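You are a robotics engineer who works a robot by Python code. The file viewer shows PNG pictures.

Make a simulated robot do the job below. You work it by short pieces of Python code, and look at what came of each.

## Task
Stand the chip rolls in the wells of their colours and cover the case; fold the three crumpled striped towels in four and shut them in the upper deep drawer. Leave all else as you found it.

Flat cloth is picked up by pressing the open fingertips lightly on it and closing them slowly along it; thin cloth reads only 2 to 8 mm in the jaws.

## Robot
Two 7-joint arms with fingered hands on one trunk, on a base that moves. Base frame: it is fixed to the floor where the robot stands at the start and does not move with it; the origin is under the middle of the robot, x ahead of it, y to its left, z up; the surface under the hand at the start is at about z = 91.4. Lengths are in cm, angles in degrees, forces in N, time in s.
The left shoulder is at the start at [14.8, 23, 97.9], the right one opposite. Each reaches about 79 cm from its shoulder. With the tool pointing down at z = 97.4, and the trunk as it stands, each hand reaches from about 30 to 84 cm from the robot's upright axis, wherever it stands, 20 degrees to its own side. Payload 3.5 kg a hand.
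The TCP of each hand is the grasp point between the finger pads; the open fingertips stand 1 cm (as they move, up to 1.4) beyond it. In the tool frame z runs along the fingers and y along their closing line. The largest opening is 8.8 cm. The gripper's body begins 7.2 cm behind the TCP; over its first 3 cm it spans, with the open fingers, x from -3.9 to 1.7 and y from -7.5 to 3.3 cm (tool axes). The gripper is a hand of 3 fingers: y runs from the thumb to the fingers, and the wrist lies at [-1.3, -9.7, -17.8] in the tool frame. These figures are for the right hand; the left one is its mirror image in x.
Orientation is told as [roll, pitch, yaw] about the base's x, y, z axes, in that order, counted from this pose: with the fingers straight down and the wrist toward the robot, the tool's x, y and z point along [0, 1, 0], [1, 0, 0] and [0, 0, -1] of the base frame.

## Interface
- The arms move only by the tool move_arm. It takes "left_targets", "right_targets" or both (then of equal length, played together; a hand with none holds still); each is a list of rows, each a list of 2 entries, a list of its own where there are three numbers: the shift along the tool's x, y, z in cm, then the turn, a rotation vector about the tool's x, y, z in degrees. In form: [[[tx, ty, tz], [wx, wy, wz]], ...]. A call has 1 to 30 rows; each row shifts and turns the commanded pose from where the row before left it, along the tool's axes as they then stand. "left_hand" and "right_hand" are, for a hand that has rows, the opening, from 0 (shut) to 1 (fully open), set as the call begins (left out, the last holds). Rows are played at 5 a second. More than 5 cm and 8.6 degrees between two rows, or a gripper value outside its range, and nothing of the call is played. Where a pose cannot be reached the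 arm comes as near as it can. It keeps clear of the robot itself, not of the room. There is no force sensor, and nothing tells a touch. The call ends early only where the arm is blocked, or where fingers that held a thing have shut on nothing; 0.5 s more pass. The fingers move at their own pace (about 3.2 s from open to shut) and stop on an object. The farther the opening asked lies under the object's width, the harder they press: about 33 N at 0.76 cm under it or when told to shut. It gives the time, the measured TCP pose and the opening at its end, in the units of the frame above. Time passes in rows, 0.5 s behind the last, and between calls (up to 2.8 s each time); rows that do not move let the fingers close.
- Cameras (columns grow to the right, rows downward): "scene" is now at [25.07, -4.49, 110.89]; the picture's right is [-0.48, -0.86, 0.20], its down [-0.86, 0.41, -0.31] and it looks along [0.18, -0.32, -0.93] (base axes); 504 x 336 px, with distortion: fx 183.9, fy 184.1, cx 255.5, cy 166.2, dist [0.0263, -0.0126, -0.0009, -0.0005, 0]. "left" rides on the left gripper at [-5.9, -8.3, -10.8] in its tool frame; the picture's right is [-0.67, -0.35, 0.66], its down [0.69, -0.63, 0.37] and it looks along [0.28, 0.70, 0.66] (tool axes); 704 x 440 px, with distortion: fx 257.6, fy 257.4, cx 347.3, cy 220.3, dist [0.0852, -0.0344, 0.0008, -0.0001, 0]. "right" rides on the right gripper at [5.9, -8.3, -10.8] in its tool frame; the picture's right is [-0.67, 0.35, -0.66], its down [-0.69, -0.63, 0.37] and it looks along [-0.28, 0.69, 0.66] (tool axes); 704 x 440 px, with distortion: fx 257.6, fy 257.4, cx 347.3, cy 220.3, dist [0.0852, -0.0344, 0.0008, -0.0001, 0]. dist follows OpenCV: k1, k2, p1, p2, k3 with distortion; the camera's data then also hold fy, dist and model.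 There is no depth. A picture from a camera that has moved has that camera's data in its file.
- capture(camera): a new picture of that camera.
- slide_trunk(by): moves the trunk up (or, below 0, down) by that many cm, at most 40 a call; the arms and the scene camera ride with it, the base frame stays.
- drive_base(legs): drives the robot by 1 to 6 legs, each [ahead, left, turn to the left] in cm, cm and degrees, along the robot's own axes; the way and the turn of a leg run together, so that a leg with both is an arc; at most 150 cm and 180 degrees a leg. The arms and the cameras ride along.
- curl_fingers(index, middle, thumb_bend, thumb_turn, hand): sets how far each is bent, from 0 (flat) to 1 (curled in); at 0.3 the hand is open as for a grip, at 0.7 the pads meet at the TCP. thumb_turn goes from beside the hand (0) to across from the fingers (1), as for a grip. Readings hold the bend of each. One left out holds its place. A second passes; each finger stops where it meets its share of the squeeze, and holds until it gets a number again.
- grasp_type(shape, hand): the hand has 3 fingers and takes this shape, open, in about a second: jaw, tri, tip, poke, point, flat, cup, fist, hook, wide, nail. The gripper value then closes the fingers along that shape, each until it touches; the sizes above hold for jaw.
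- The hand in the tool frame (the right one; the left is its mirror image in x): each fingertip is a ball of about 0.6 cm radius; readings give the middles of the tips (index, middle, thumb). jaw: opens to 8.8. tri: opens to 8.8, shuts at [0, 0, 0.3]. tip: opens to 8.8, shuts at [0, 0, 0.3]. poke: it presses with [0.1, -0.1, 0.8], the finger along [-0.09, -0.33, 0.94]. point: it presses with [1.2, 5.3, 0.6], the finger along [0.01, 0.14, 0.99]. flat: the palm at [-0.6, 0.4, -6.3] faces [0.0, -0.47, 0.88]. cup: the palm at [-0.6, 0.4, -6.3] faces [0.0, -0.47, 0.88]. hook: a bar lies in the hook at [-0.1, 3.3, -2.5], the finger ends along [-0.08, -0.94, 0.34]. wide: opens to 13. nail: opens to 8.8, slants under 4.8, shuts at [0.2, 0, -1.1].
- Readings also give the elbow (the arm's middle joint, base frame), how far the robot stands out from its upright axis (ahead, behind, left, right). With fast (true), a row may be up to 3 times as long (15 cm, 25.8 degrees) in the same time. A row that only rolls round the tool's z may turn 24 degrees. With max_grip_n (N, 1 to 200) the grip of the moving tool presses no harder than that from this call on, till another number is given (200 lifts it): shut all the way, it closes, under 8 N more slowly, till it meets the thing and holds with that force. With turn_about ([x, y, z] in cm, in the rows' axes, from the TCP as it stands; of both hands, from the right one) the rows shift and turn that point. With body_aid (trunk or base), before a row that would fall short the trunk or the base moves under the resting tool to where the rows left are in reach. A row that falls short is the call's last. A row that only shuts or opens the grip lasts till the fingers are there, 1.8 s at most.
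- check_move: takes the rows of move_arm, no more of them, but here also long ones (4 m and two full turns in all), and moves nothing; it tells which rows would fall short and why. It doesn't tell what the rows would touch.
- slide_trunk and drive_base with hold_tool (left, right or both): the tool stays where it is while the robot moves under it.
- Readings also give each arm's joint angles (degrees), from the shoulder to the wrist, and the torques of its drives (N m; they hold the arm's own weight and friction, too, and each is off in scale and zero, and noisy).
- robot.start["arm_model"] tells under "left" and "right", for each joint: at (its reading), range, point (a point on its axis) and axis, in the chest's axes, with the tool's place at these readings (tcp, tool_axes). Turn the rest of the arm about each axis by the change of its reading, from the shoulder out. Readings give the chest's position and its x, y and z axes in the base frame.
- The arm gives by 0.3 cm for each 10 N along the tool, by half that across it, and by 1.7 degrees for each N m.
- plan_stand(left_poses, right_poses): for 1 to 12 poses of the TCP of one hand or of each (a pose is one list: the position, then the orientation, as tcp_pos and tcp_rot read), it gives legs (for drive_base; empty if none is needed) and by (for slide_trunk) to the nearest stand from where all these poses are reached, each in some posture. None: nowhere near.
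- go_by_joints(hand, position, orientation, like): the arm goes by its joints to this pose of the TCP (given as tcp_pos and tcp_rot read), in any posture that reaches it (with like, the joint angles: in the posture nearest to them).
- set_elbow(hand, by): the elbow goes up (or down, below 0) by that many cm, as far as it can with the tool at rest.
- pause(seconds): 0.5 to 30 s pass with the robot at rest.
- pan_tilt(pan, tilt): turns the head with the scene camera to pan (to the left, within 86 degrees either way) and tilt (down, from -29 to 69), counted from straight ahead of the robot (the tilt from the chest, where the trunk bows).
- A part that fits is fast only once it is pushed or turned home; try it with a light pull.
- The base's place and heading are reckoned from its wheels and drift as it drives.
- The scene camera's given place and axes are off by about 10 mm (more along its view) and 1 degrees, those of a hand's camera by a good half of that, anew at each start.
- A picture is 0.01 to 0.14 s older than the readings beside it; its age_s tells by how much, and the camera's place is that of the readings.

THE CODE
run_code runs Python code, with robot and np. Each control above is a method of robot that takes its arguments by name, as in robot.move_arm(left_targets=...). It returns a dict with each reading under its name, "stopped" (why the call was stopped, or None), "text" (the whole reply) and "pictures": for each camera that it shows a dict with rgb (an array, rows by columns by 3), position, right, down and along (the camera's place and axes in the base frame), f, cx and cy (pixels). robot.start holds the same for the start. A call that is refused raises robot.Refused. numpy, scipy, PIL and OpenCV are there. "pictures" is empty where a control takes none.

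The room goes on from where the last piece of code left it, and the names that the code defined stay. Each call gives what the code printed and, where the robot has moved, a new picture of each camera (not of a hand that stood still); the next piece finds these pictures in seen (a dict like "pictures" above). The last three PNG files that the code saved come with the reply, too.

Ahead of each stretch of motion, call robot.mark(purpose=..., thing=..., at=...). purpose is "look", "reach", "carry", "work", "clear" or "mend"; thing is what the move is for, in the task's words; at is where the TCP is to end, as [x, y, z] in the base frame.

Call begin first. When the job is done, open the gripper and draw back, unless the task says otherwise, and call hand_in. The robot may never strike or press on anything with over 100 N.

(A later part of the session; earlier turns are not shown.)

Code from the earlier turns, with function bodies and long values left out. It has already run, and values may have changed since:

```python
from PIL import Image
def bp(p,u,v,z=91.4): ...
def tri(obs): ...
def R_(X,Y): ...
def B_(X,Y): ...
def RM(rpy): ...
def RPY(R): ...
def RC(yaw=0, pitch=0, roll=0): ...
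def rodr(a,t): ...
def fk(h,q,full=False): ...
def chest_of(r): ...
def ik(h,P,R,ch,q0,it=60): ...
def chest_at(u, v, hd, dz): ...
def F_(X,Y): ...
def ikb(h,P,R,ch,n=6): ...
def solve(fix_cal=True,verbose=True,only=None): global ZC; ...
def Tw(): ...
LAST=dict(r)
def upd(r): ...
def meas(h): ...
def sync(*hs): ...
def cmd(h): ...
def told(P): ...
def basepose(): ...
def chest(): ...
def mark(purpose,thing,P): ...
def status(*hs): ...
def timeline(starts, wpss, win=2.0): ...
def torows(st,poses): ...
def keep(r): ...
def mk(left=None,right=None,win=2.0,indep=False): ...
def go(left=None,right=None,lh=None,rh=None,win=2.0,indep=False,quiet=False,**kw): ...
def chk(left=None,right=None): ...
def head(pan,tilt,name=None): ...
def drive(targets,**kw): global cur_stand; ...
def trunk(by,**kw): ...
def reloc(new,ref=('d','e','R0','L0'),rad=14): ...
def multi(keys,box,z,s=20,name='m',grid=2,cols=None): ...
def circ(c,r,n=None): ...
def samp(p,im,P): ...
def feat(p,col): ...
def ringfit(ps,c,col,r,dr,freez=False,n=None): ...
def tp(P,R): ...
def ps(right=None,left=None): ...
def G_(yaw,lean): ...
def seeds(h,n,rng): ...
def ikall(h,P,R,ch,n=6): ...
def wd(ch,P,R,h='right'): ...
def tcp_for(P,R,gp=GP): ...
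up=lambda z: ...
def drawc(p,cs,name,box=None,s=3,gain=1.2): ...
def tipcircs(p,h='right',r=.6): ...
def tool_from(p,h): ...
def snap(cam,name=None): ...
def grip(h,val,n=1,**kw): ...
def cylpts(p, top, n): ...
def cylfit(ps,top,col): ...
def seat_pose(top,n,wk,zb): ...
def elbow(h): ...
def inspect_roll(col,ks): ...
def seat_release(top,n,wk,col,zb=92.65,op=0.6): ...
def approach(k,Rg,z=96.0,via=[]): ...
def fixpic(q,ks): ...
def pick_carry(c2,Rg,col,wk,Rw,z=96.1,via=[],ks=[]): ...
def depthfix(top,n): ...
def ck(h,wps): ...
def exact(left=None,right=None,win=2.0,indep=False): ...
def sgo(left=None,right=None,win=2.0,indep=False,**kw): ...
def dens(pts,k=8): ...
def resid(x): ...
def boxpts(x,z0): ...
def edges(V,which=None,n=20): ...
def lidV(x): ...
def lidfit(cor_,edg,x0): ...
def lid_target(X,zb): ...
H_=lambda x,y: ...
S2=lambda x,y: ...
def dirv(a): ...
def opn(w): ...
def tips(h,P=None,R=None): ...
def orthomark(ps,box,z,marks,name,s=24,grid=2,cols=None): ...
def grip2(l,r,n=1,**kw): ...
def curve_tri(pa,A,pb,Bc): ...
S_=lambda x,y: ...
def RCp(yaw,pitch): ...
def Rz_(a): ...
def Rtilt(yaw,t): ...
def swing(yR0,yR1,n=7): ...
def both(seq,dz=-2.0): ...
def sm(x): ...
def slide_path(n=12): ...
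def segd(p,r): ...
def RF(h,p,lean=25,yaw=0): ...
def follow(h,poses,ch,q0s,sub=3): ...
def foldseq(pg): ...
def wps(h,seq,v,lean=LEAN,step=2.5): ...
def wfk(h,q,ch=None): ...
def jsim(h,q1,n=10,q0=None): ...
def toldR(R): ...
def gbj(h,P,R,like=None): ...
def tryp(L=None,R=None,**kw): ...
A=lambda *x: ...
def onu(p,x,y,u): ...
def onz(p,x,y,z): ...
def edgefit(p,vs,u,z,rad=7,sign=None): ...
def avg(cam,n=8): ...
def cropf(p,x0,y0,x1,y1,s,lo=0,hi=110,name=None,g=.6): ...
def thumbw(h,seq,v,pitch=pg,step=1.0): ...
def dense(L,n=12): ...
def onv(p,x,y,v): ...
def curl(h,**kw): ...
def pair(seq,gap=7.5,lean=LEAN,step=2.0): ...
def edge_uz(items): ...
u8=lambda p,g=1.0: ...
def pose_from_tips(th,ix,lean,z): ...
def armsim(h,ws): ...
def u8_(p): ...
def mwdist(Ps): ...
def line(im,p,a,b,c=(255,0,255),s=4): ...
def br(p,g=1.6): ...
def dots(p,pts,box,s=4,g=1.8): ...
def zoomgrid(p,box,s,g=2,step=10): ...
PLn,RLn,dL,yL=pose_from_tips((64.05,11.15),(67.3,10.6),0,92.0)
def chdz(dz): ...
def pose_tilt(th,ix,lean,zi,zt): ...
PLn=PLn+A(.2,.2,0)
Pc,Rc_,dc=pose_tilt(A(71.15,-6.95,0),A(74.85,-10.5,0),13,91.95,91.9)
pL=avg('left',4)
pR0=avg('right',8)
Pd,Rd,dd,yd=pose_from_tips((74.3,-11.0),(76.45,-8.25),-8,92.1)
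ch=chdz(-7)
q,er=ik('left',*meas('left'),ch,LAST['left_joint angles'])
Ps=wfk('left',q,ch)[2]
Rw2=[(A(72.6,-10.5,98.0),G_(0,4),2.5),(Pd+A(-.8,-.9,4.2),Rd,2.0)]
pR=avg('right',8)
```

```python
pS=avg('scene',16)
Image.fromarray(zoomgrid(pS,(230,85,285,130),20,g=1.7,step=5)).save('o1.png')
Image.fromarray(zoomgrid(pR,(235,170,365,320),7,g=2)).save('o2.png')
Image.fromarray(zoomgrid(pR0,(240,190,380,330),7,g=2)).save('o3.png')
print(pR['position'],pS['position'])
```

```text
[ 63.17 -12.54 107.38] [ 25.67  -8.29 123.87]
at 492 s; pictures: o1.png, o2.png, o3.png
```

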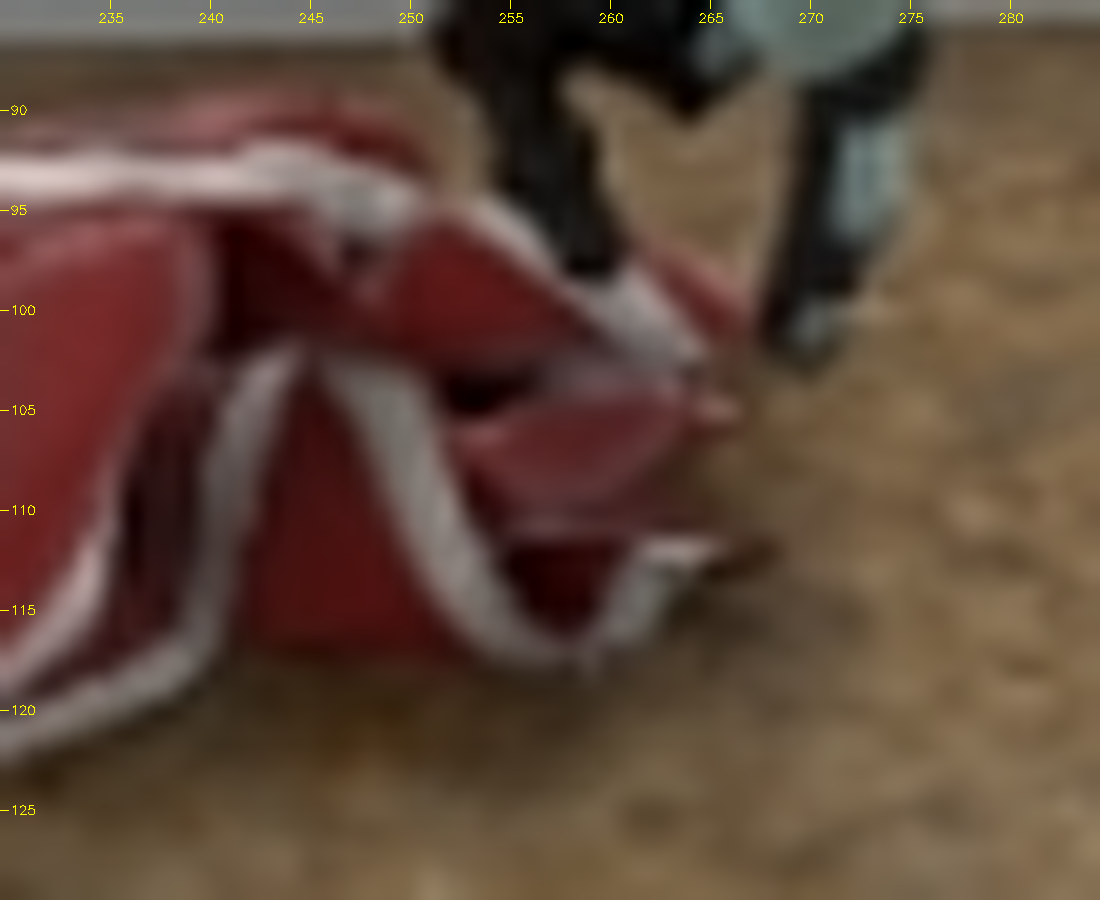

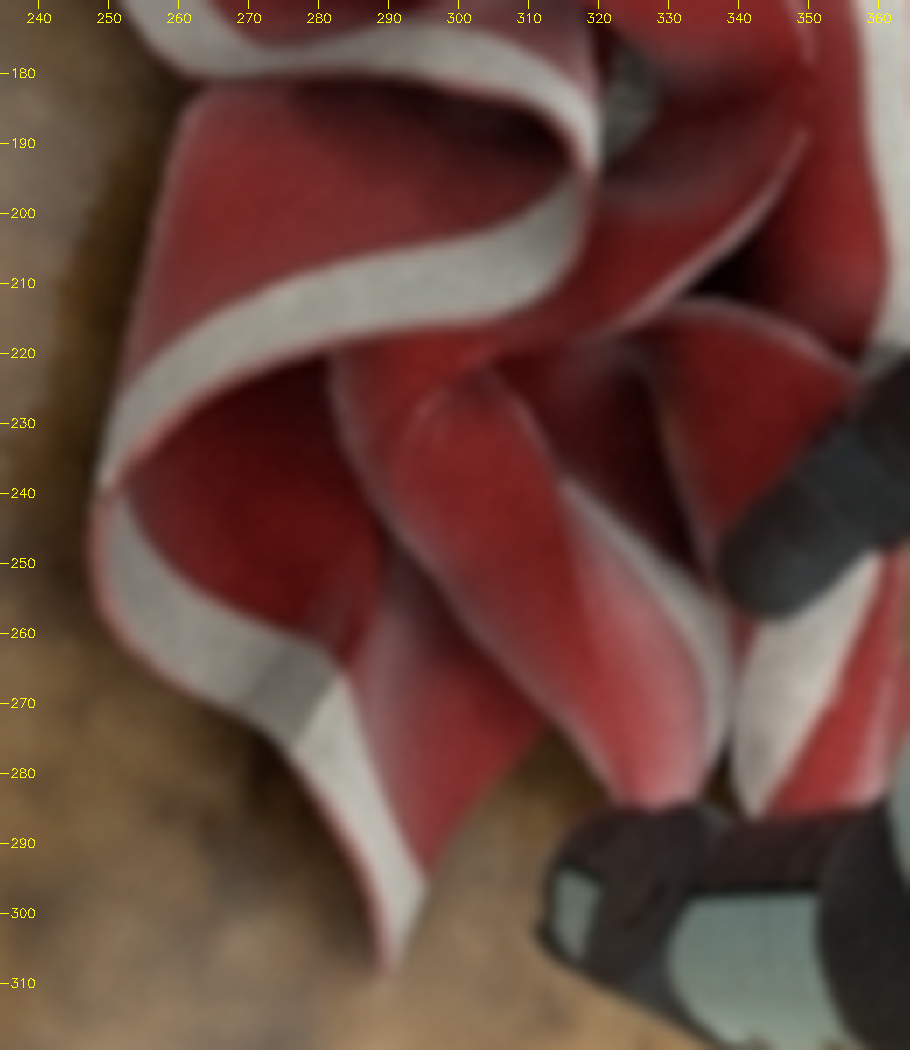

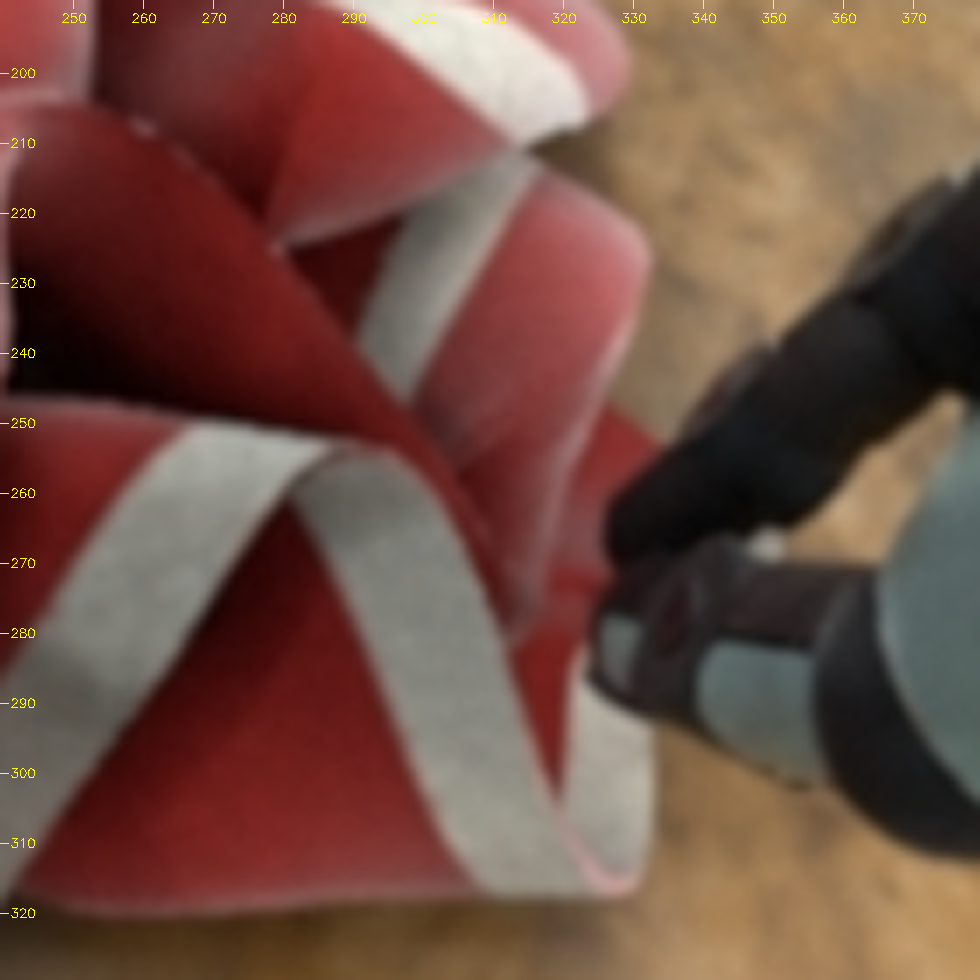

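```python
for n,obs in[('corner',[(pR,290.5,308.5),(pS,265.5,111.7),(pR0,351,268)]),('kink in',[(pR,284,265),(pS,261,111.5)]),('kink out',[(pR,276.5,276),(pS,263,112.5)]),('base',[(pR,249.5,240),(pS,258,117.3),(pR0,326,316)]),
  ('flap tip',[(pR,328,290),(pR0,332,226),(pS,265.5,105)]),('stripe2 end',[(pR,337,270),(pR0,314,213)]),('flap near',[(pR,287,238),(pR0,314,280)]),('looptop',[(pR,318,195),(pR0,283,257),(pS,245,102)]),('ridge in',[(pR,290,247),(pR0,317,272)])]:
    X,e=tri(obs);print(n,X,np.round(e,2))
print(bp(pR,312,273,91.7),bp(pR0,327,248,91.7))
```

```text
corner [ 73.97 -11.64  92.32] [0.76 0.73 0.16]
kink in [73.31 -9.6  92.82] [0.06 0.06]
kink out [ 72.81 -10.24  92.77] [0.13 0.13]
base [70.92 -8.39 92.58] [0.2  0.24 0.05]
flap tip [ 77.58 -11.16  92.33] [0.13 0.07 0.11]
stripe2 end [78.65 -9.73 92.5 ] [0.01 0.01]
flap near [73.21 -7.88 93.18] [0.05 0.05]
looptop [74.11 -5.15 95.5 ] [0.15 0.09 0.19]
ridge in [73.75 -8.39 92.84] [0. 0.]
[76.63 -9.92 91.7 ] [ 75.9  -10.44  91.7 ]
at 492 s; pictures: none, as the robot has not moved
```

```python
Pd,Rd,dd,yd=pose_from_tips((74.55,-10.85),(76.85,-8.7),-6,92.05);print(Pd,dd,yd,wd(chest(),Pd,Rd))
sgo(right=[(Pd+A(-.3,-.3,1.8),Rd,1.3),(Pd,Rd,.7)],rh=opn(dd-1.25))
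print(tips('right'),elbow('right'))
pR=avg('right',4);a=dots(pR,[],(230,180,430,370),g=2.2)
mark('work','red striped towel, right corner',Pd)
grip('right',0,max_grip_n=7);status('right')
pR=avg('right',4);b=dots(pR,[],(230,180,430,370),g=2.2)
Image.fromarray(np.concatenate([a,b],1)).save('o3.png')
```

```text
[75.68 -9.75 92.35] 3.148412298286231 43.06941255883305 56.878418687313896
right P [75.71 -9.75 92.48] rpy [-5.8   0.   43.11] w 1.91 cmd-meas [-0.03 -0.   -0.13] q [ 98  25 -51  47  91 -76  15]
[[ 76.24  -9.1   92.36]
 [ 75.68 -10.18  96.76]
 [ 74.89 -10.33  92.38]] [ 44.08 -31.51 105.6 ]
right w 0.0 [[0.12, 0.73, 0.39], [-0.64, -0.26, -4.29], [-0.11, -0.42, 0.25]] t 495.7
right P [75.66 -9.74 92.71] rpy [-5.8  -0.2  43.11] w 0.0 cmd-meas [ 0.02 -0.01 -0.36] q [ 98  25 -51  47  91 -76  15]
at 496 s; pictures: scene, right, o3.png
```

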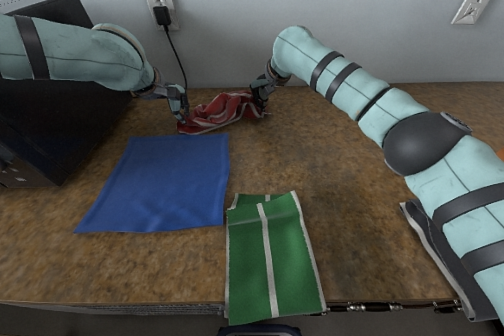

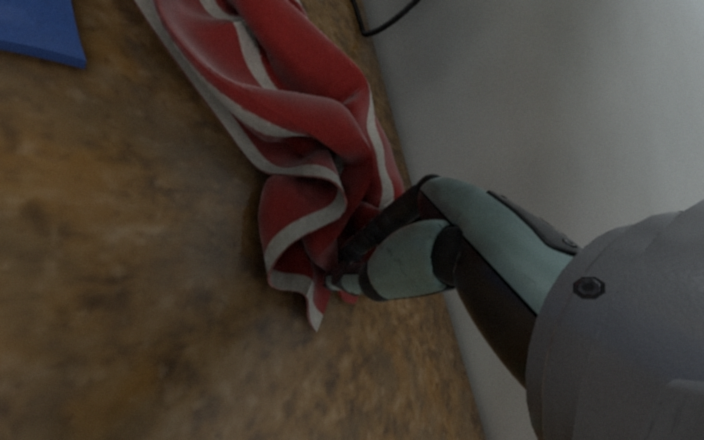

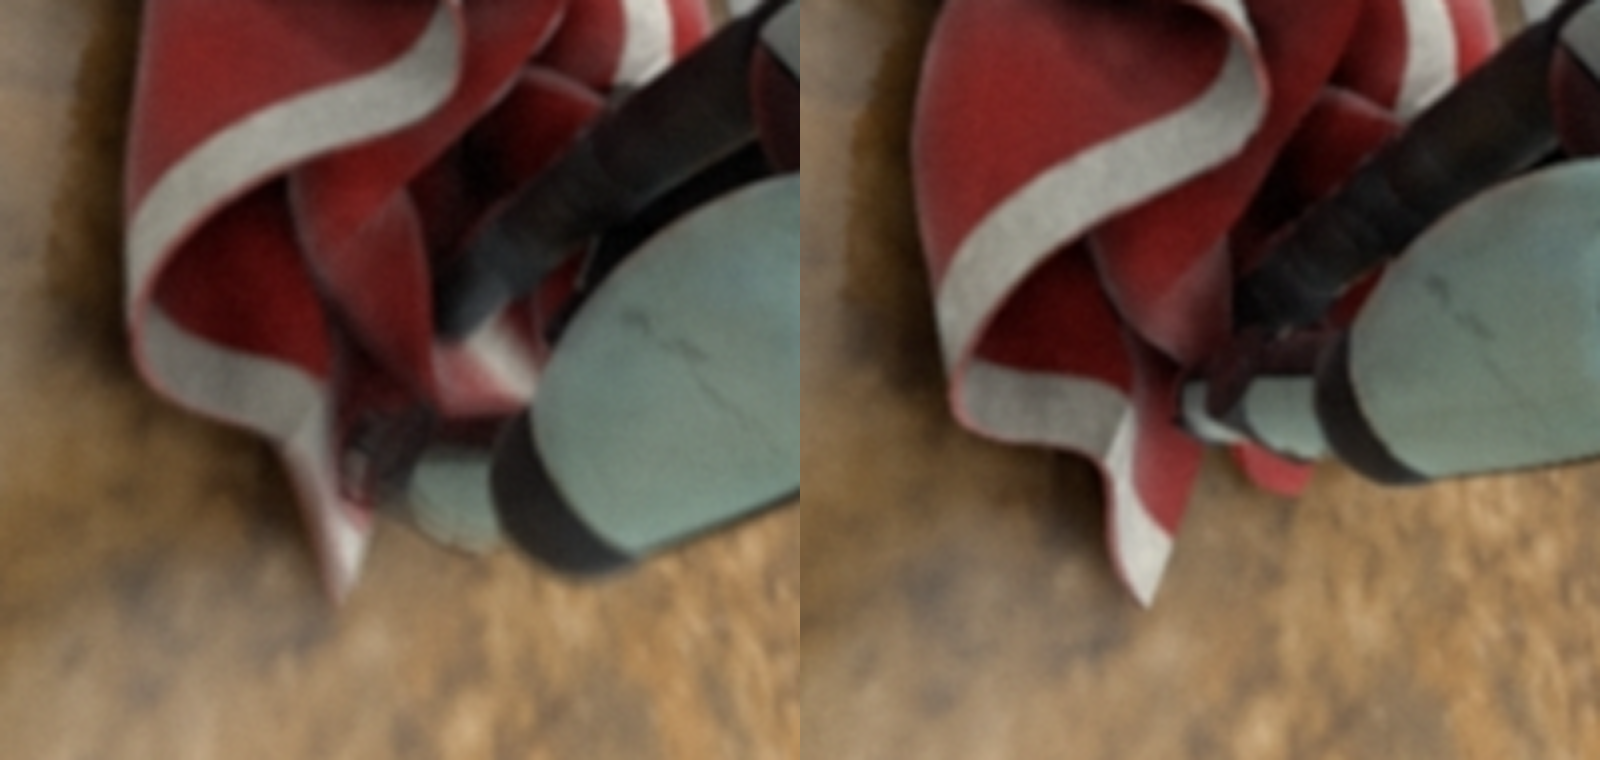

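```python
mark('carry','red striped towel',Pd+up(3))
go(right=[(Pd+A(-.4,-.5,3.2),Rd,1.0)],max_grip_n=10)
print(LAST['right_fingertips'])
pR=avg('right',4);Image.fromarray(dots(pR,[],(200,150,430,370),g=2.2)).save('o3.png')
```

```text
right P [ 75.31 -10.33  95.43] rpy [-5.8   0.2  43.21] w 0.0 cmd-meas [-0.03  0.07  0.12] q [100  27 -52  49  95 -79  17]
[[0.11, 0.56, 0.45], [-0.67, -0.19, -4.93], [-0.06, -0.32, 0.26]]
at 498 s; pictures: scene, right, o3.png
```

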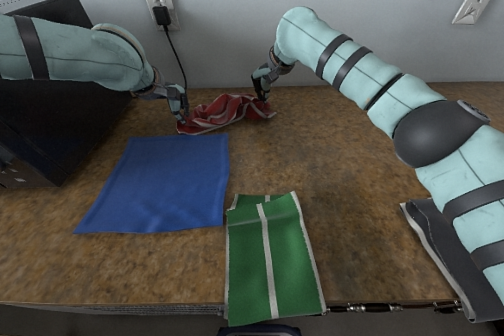

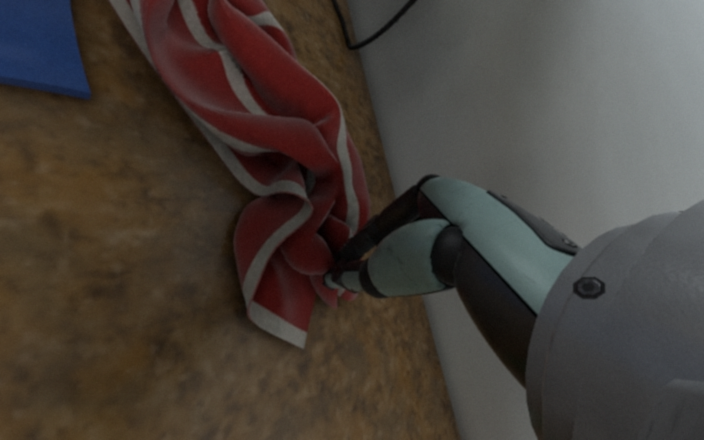

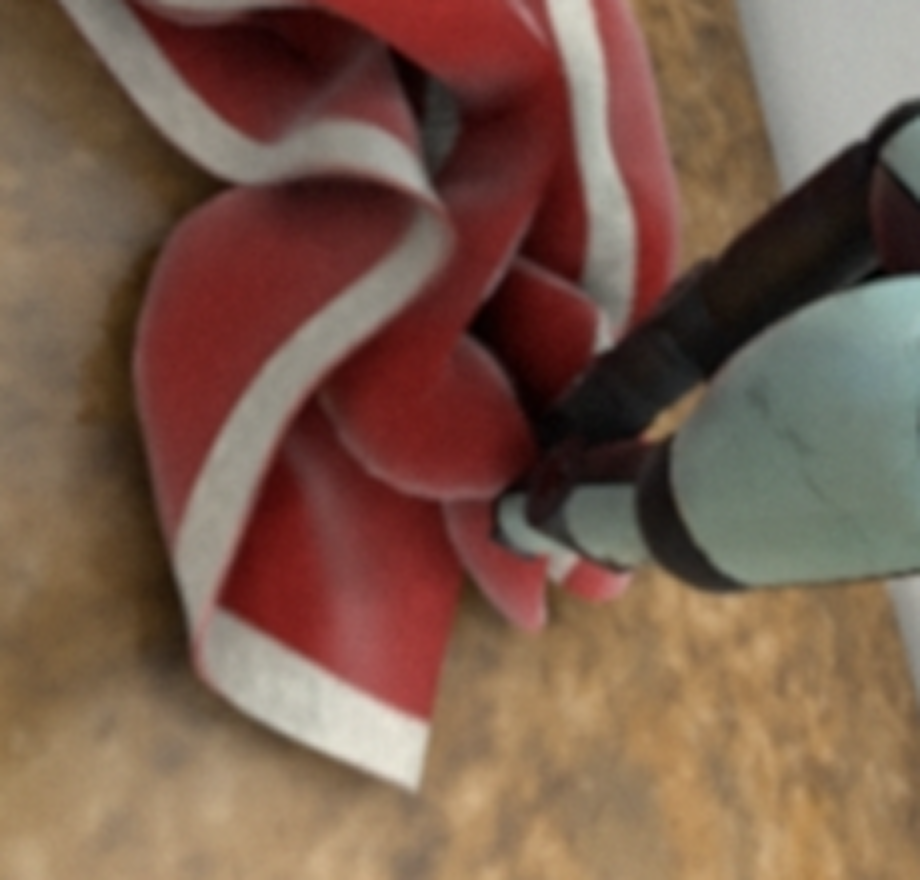

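```python
pS=avg('scene',16);pR=avg('right',8)
Image.fromarray(zoomgrid(pS,(230,80,290,130),18,g=1.7,step=5)).save('o1.png')
Image.fromarray(zoomgrid(pR,(225,180,375,360),6,g=2.4)).save('o2.png')
orthomark([br(pR,2.2),br(pS,1.5)],(66,82,-18,-2),91.7,[],'o3',s=40,grid=1)
```

```text
at 504 s; pictures: o1.png, o2.png, o3.png
```

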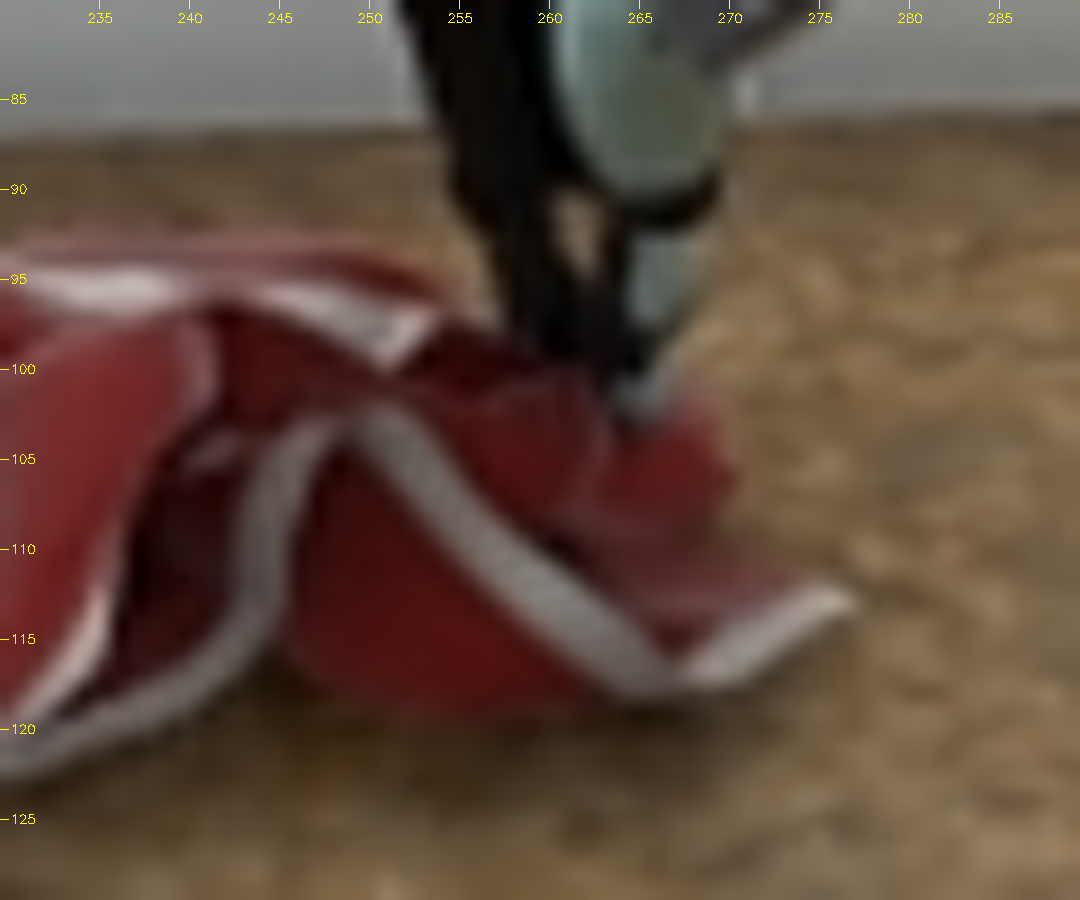

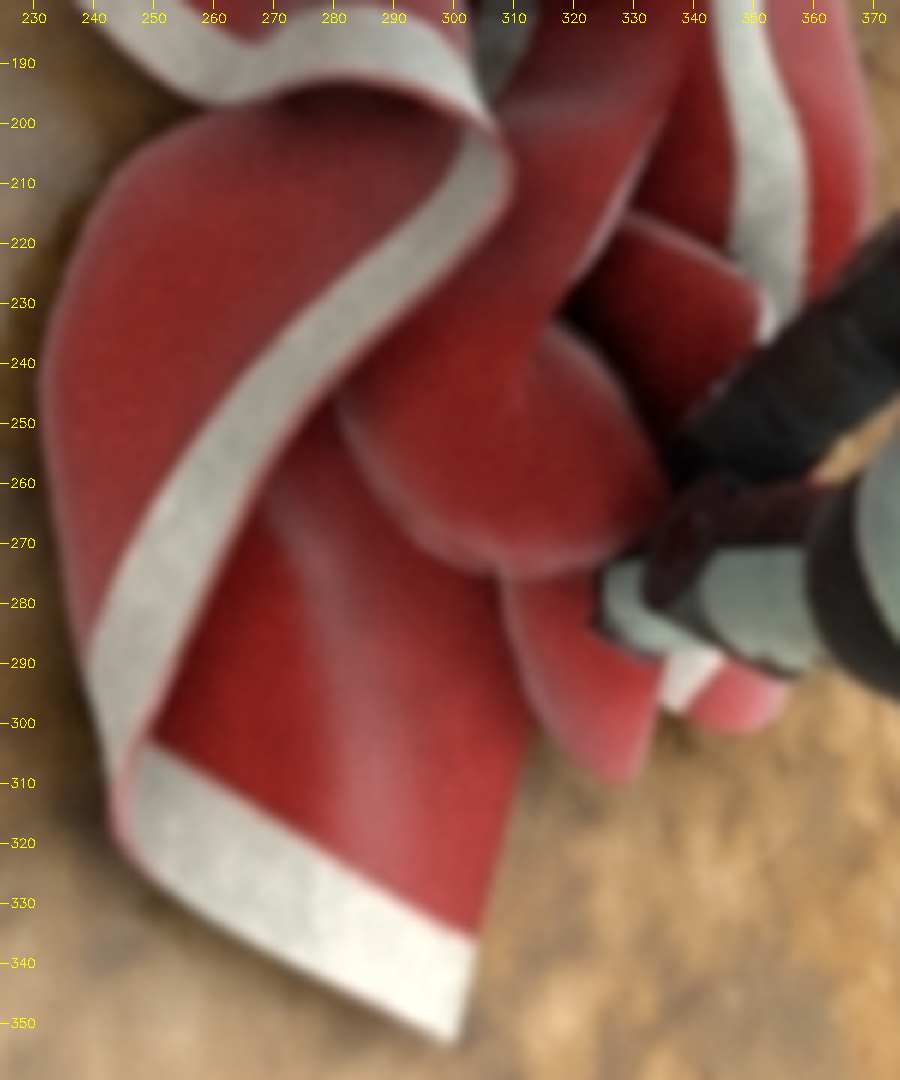

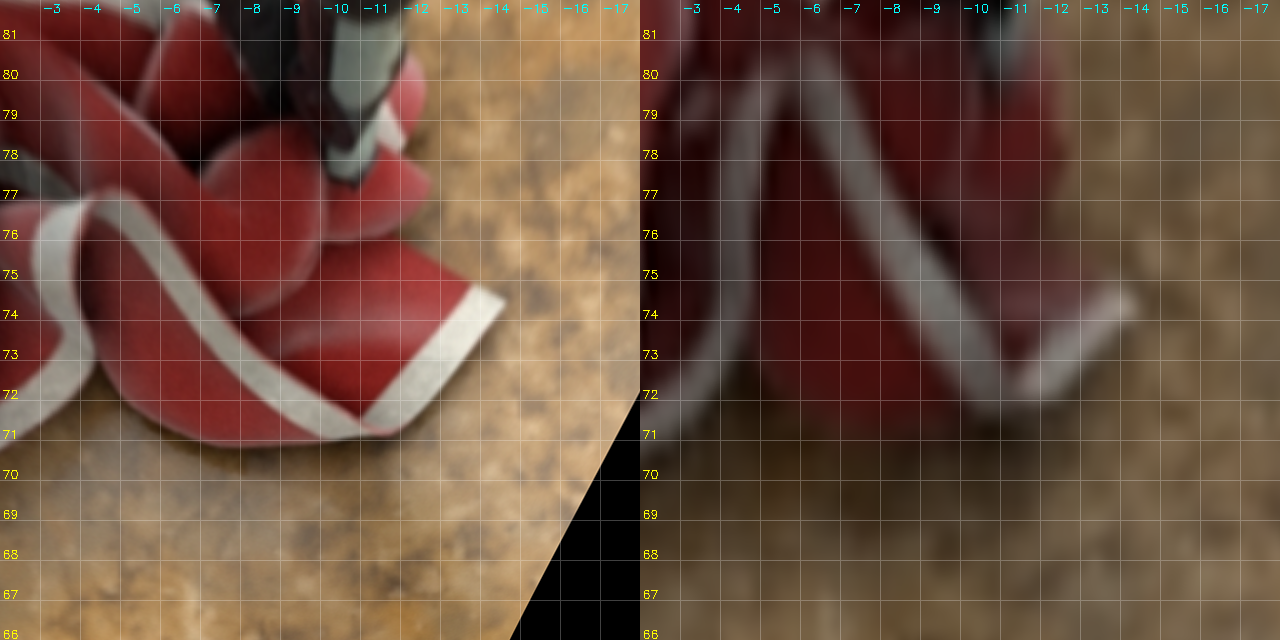

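```python
mark('mend','red striped towel, lift by its left corner',A(57,5,143))
L1=[(A(66.8,10,100.5),RC(-9),1.6),(A(67,8,111),RC(-5,-5),2.6)]
R1=[(A(73,-14,100.5),G_(38,0),2.0),(A(60,-24,107),RC(10,0,35),3.5)]
armsim('left',L1);armsim('right',R1)
sgo(left=L1,right=R1,rh=opn(4.5),max_grip_n=10)
print(LAST['left_fingertips'],elbow('left'),elbow('right'))
```

```text
left [ 136.   64. -118.   93.  111.  -54.   62.] elbow [ 35.1  29.9 124.2] wrist [ 57.4  12.8 118.3] 0.02
left [ 146.   61. -116.   86.  119.  -64.   65.] elbow [ 33.2  27.8 127.9] wrist [ 56.   10.2 127.9] 0.0
right [101.  36. -50.  57. 102. -87.  28.] elbow [ 43.7 -36.3 109.1] wrist [ 66.1 -21.  118.3] 0.01
right [ 82.  74. -37. 102. 118. -76.  72.] elbow [ 33.1 -54.4 108.9] wrist [ 52.4 -36.7 120.8] 0.0
left P [ 67.07   8.   110.83] rpy [ 0.4  -5.   -5.39] w 0.84 cmd-meas [-0.07 -0.    0.17] q [ 146   62 -116   87  118  -64   65]
right P [ 60.09 -24.04 106.93] rpy [34.7   0.4  10.21] w 4.48 cmd-meas [-0.09  0.04  0.07] q [ 83  74 -37 102 118 -77  73]
[[-0.2, 0.75, 0.18], [0.72, -0.22, -4.99], [-0.06, -0.49, 0.11]] [ 32.86  28.01 127.9 ] [ 33.15 -54.5  109.1 ]
at 508 s; pictures: scene, right, left
```

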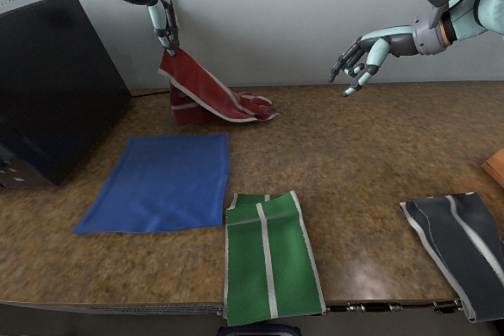

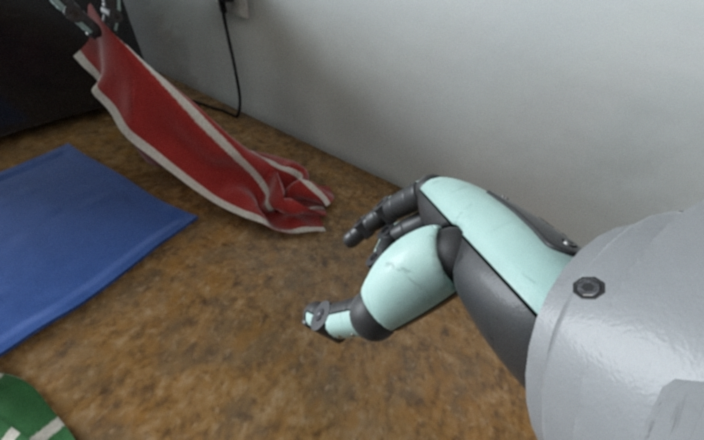

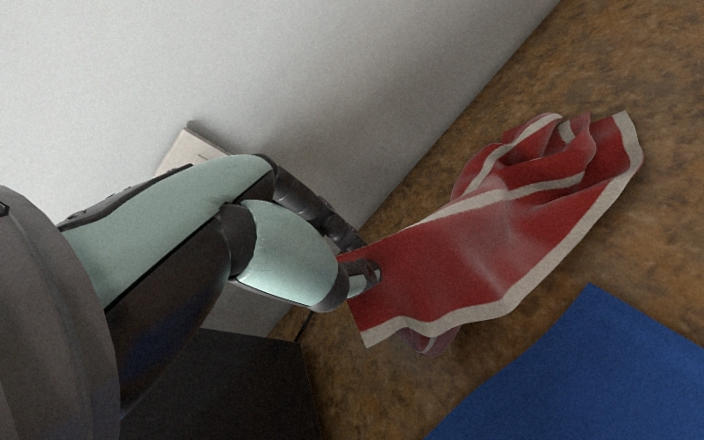

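```python
trunk(11,hold_tool='right');status('left','right');print(LAST['left_fingertips'])
L1=[(A(64,2,131),RC(0,-15),3.0),(A(60,0,139),RC(0,-22),3.0),(A(56,0,143),RC(0,-25),2.0)]
armsim('left',L1)
sgo(left=L1)
print(LAST['left_fingertips'],elbow('left'),elbow('right'))
```

```text
trunk [-25.6, 19.8] [  3.84  -7.86 118.01]
left P [ 67.12   7.93 121.77] rpy [ 0.2  -5.1  -5.39] w 0.84 cmd-meas [0. 0. 0.] q [113  56 -81  76 107 -81  66]
right P [ 60.11 -24.06 106.87] rpy [34.8   0.5  10.21] w 4.48 cmd-meas [0. 0. 0.] q [ 65  64 -44  96 105 -63  60]
[[-0.2, 0.75, 0.18], [0.72, -0.22, -4.99], [-0.06, -0.49, 0.11]]
left [125.  52. -83.  78. 104. -88.  83.] elbow [ 32.7  24.6 137.3] wrist [ 50.    3.3 145.7] 0.0
left [134.  52. -81.  79. 106. -93.  87.] elbow [ 30.1  23.7 140.8] wrist [ 44.3   1.3 151.8] 0.02
left [140.  54. -81.  82. 110. -98.  90.] elbow [ 27.8  24.4 142.8] wrist [ 39.7   1.3 155. ] 0.01
left P [ 56.    -0.01 143.14] rpy [ -0.1  -24.7    0.11] w 0.85 cmd-meas [ 0.    0.01 -0.14] q [ 140   54  -79   83  110 -100   91]
[[-0.2, 0.75, 0.18], [0.72, -0.22, -4.99], [-0.06, -0.49, 0.11]] [ 27.78  24.46 142.8 ] [ 29.68 -53.53 115.4 ]
at 514 s; pictures: scene, left
```

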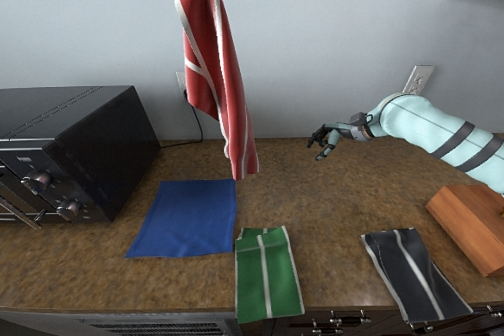

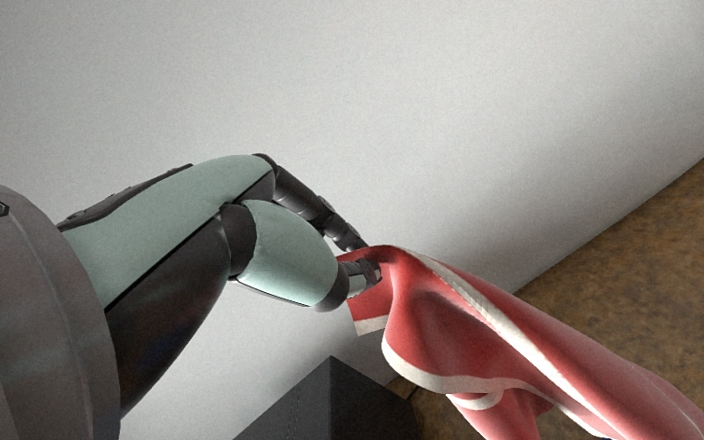

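```python
mark('carry','red striped towel',A(56,-18,143))
drive([(2.6,-26,0)])
upd(robot.pause(seconds=1.0))
snap('scene','rs2');reloc(['rs2'],ref=('d','g','p','r','Sg','red0','rs1'));sync();status('left','right')
pS=avg('scene',8);pR=avg('right',6)
Image.fromarray(zoomgrid(pS,(170,0,340,200),5,g=1.3)).save('o1.png')
Image.fromarray(zoomgrid(pR,(0,0,400,300),3,g=1.5,step=20)).save('o2.png')
```

```text
[[-0.6295920900543875, -18.093420463821563, 0.38951604545298935]] -> [  2.77 -26.48   0.31]
{9: array([ -0.38,   0.47, -17.25])}
{('rs2', 'd'): (105, 0.08), ('rs2', 'g'): (98, 0.11), ('rs2', 'p'): (106, 0.04), ('rs2', 'r'): (85, 0.04), ('rs2', 'Sg'): (126, 0.04), ('rs2', 'red0'): (75, 0.09), ('rs2', 'rs1'): (73, 0.02)}
base [  2.79 -26.22   0.35]
left P [ 55.24 -17.86 143.15] rpy [  0.   -24.7    0.45] w 0.85 cmd-meas [0. 0. 0.] q [ 140   54  -79   83  110 -100   91]
right P [ 59.49 -41.88 106.91] rpy [34.9   0.4  10.55] w 4.48 cmd-meas [0. 0. 0.] q [ 65  64 -44  96 105 -63  60]
at 523 s; pictures: scene, right, left, o1.png, o2.png
```

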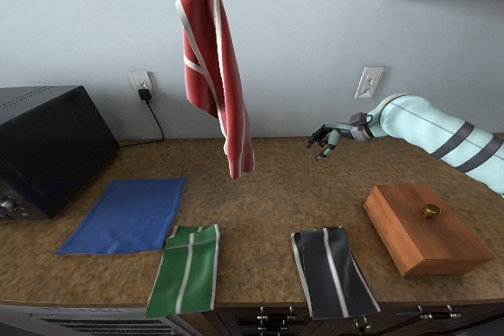

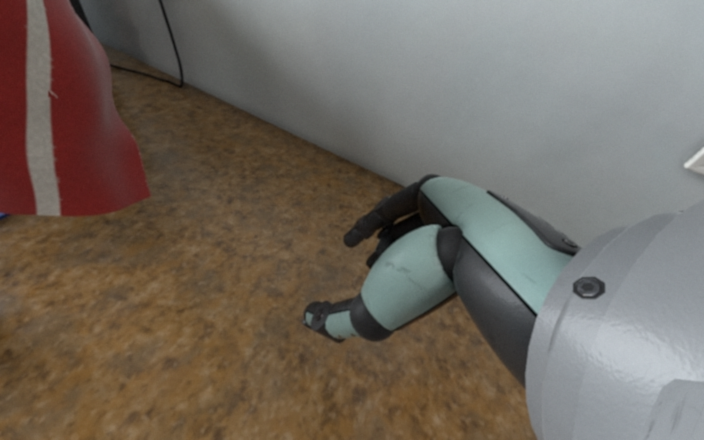

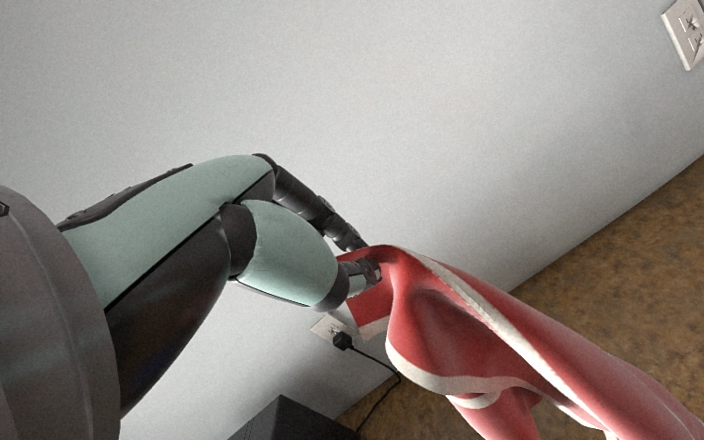

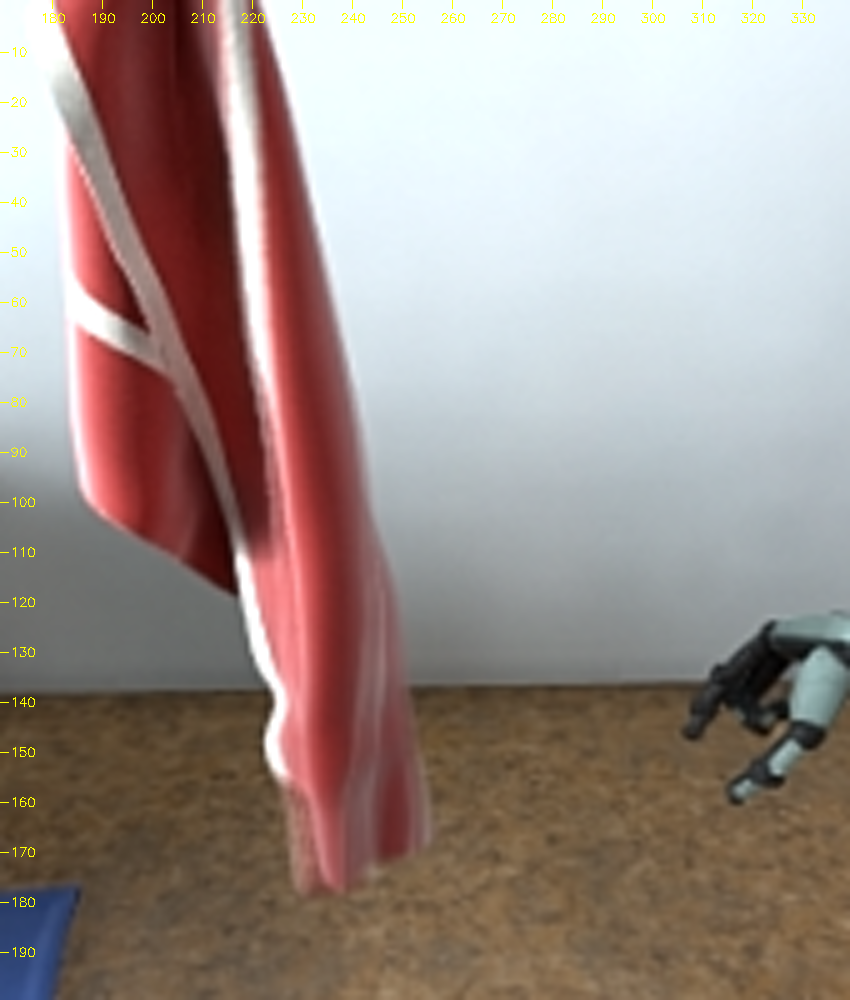

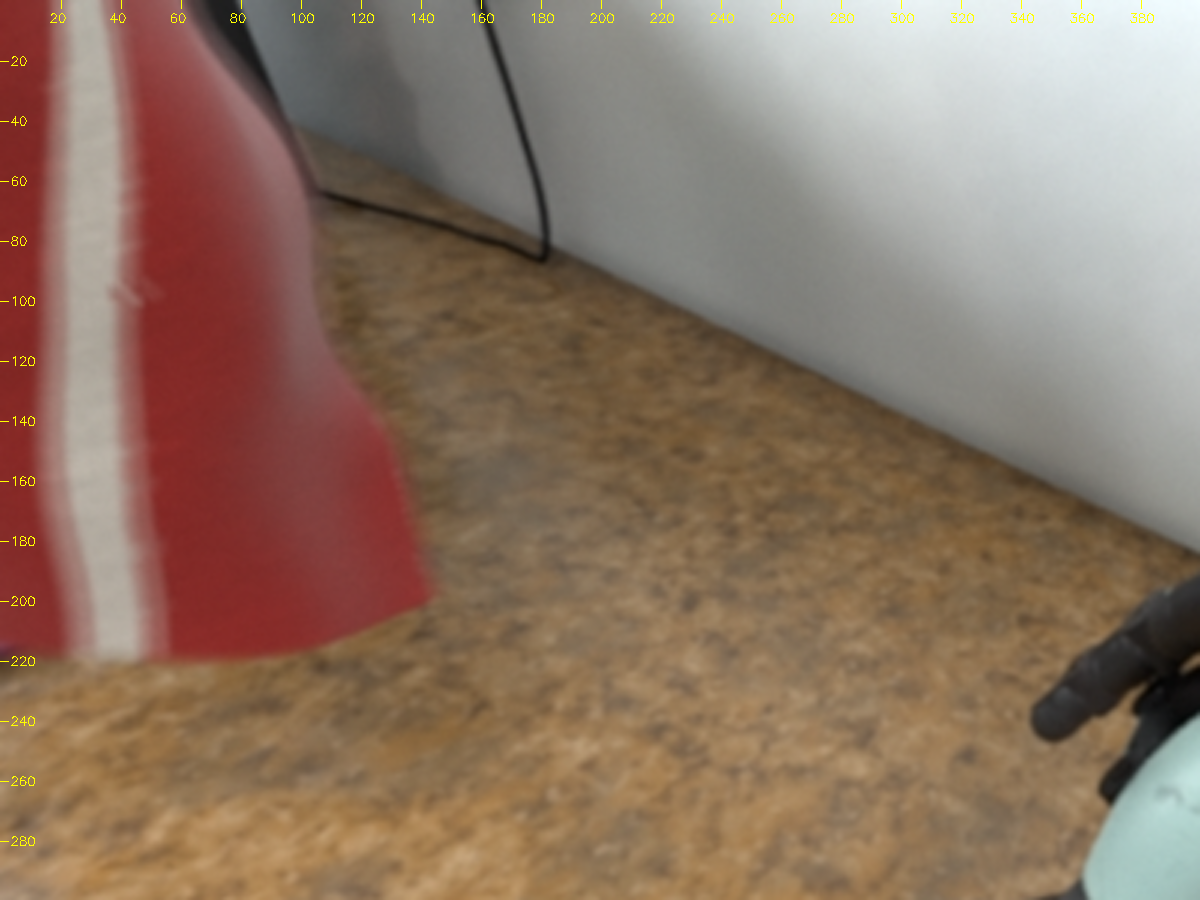

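```python
pS=snap('scene')
PLh,RLh=meas('left')
for n,px,z in[('E2',(225,155),106),('s2',(235,178),104),('far',(255,168),104),('hem mid',(203,70),124)]:print(n,bp(pS,*px,z))
for yaw,pit,P in[(60,-10,A(54,-14,142)),(75,0,A(53,-13,141)),(90,10,A(53,-13,141)),(90,0,A(52,-12,140))]:
    print(yaw,round(wd(chest(),P,RC(yaw,pit),'left'),1),exact([(P,RC(yaw,pit),3)],None));armsim('left',[(P,RC(yaw,pit))])
for yaw,ro,P in[(-20,60,A(45,-30,108)),(-30,70,A(52,-15,105)),(-60,70,A(52,-15,105))]:
    print(yaw,round(wd(chest(),P,RC(yaw,0,ro)),1),exact(None,[(P,RC(yaw,0,ro),3)]));armsim('right',[(P,RC(yaw,0,ro))])
Image.fromarray(zoomgrid(pS,(170,0,340,200),5,g=1.3)).save('o1.png')
```

```text
E2 [ 59.26 -17.02 106.  ]
s2 [ 51.97 -20.33 104.  ]
far [ 55.82 -25.54 104.  ]
hem mid [ 75.47 -11.02 124.  ]
60 57.5 True
left [ 150.   26. -114.   38.  161. -150.  141.] elbow [ 26.6  -8.9 144.1] wrist [ 46.6 -24.3 157.8] 0.02
left hand would fall short: row 10, 11 (row 10: joint 5 at its end (1 is at the shoulder); short by 0.5 cm and 7.0 degrees; the last pose is in reach with the trunk moved by 15.0 cm; with body_aid the robot looks for a place from which the rows are in reach)
75 59.1 False
left [ 144.   30. -101.   35.  161. -160.  159.] elbow [ 28.4  -6.5 143.1] wrist [ 48.3 -20.3 158.5] 5.05
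left hand would fall short: row 11, 12, 13, 14 (row 11: joint 5 at its end (1 is at the shoulder); short by 0.4 cm and 7.0 degrees; no clear posture reaches the last pose from here; it does with the base 10.0 cm ahead and 0.0 to the left; it does with the tool
90 61.0 False
left [ 141.   25.  -94.   21.  161. -161.  169.] elbow [ 29.8  -8.7 141.3] wrist [ 50.2 -18.7 158.8] 7.54
left hand would fall short: row 10, 11, 12, 13 (row 10: joint 5 at its end (1 is at the shoulder); short by 0.3 cm and 4.0 degrees; no clear posture reaches the last pose from here; it does with the base 10.0 cm ahead and 0.0 to the left and the trunk moved by
90 59.4 False
left [ 152.   39. -115.   61.  161. -142.  169.] elbow [ 25.2  -2.2 145.9] wrist [ 46.  -20.  154.7] 7.09
-20 24.2 True
right [  23.  -20.   -6.  141.   43. -117.   91.] elbow [ 16.5 -38.5  91.2] wrist [ 31.  -41.7 115.8] 0.49
-30 37.9 True
right [ 52.  14. -52. 113.  15. -91. 160.] elbow [ 30.9 -51.   98.2] wrist [ 35.  -25.  109.9] 0.02
-60 43.2 True
right [  44.  -13.  -47.   97.  -10. -115.  169.] elbow [ 24.4 -38.6  95.2] wrist [ 32.3 -15.2 109.9] 0.01
at 523 s; pictures: scene, o1.png
```

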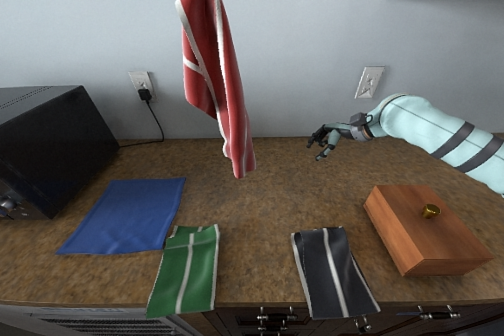

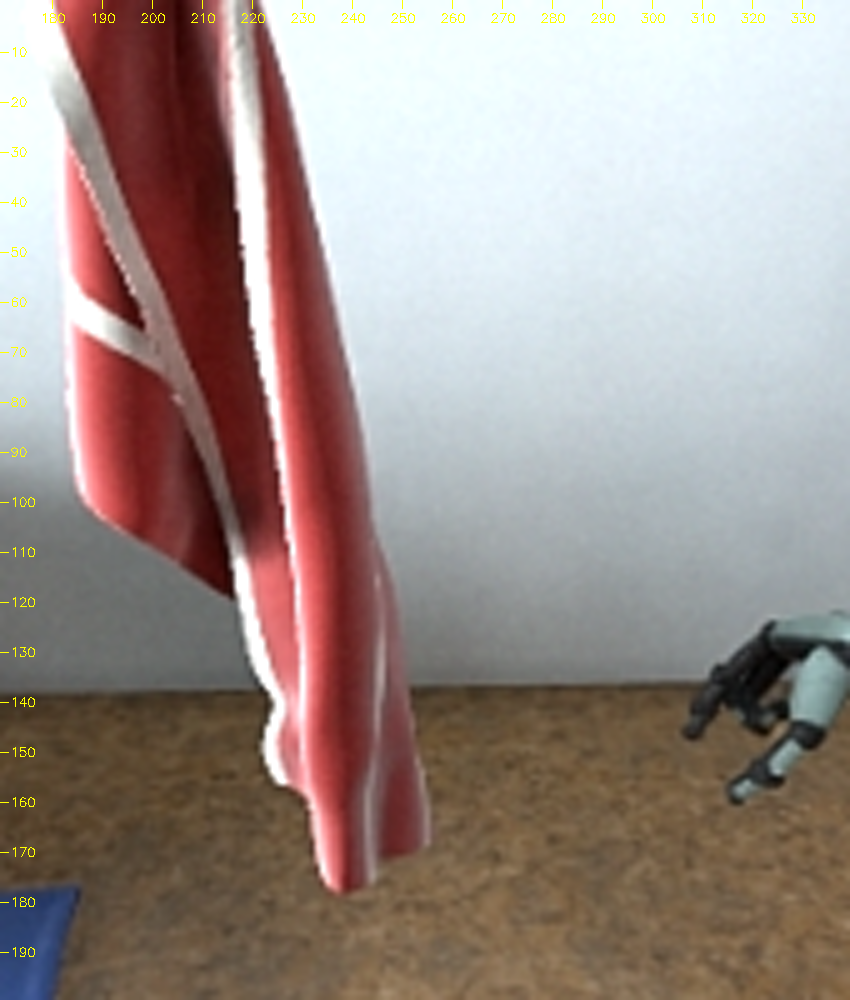

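```python
pS=avg('scene',8)
orthomark([br(pS,1.3)],(22,60,-60,4),92.3,[],'o1',s=18,grid=2)
print(bp(pS,186,98,121),bp(pS,186,98,119))
for yaw in[-120,-140]:
    Lr=[(A(52,-18,142.5),RC(-45,-15),3),(A(48,-19,142),RC(-95,-5,-8),3),(A(45,-20,141),RC(yaw,0,-8),3)]
    print(yaw,exact(Lr,None));armsim('left',Lr)
for yaw,ro,P in[(40,55,A(51,-27,119)),(60,55,A(52,-24,119)),(20,55,A(48,-28,119))]:
    print(yaw,round(wd(chest(),P,RC(yaw,0,ro)),1),exact(None,[(P,RC(yaw,0,ro),3)]));armsim('right',[(P,RC(yaw,0,ro))])
print({k:v for k,v in LAST.items() if 'stands' in k or 'out' in k})
```

```text
[ 62.61  -9.03 121.  ] [ 67.91  -6.97 119.  ]
left hand would fall short: row 13, 14, 15, 16, 17 (row 13: joint 5 at its end (1 is at the shoulder); short by 0.5 cm and 5.0 degrees; the last pose is in reach with the trunk moved by 15.0 cm; with body_aid the robot looks for a place from which the rows are
-120 False
left [125.  58. -60.  73. 136. -93.  38.] elbow [ 29.6   9.6 138.2] wrist [ 43.   -7.2 157.2] 0.01
left [ 121.   27.   -9.   33.  161. -161.   39.] elbow [ 34.4  -3.4 136. ] wrist [ 52.2  -8.2 158.1] 3.24
left [ 135.   20.  -17.    5.  161. -161.    8.] elbow [ 30.   -9.  140.9] wrist [ 52.5 -13.2 158.2] 8.89
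left hand would fall short: row 13, 14, 15, 16, 17, 18, 19, 20 (row 13: joint 5 at its end (1 is at the shoulder); short by 0.3 cm and 3.0 degrees; the last pose is in reach with the trunk moved by 15.0 cm; with body_aid the robot looks for a place from which 
-140 False
left [125.  58. -60.  73. 136. -93.  38.] elbow [ 29.6   9.6 138.2] wrist [ 43.   -7.2 157.2] 0.01
left [ 121.   27.   -9.   33.  161. -161.   39.] elbow [ 34.4  -3.4 136. ] wrist [ 52.2  -8.2 158.1] 3.24
left [ 142.   16.  -22.    5.  161. -161.  -17.] elbow [ 26.8 -12.  142.9] wrist [ 46.8 -18.9 162.4] 12.65
40 46.2 True
right [ 77.  48. -39.  89. 137. -74.  52.] elbow [ 35.2 -63.8 116.2] wrist [ 53.4 -44.9 128.2] 0.0
60 53.7 True
right [ 86.  33. -42.  62. 157. -97.  38.] elbow [ 38.4 -55.5 118.1] wrist [ 60.4 -40.  128.2] 0.01
20 37.0 True
right [ 73.  60. -41. 114. 109. -57.  83.] elbow [ 31.6 -69.3 117.6] wrist [ 44.1 -45.7 128.2] 0.0
{'stands out': [62.0, 24.0, 39.0, 53.0], "right joints allow a turn about the tool's z of": [90.0, -90.0], "left joints allow a turn about the tool's z of": [100.0, -80.0]}
at 523 s; pictures: scene, o1.png
```

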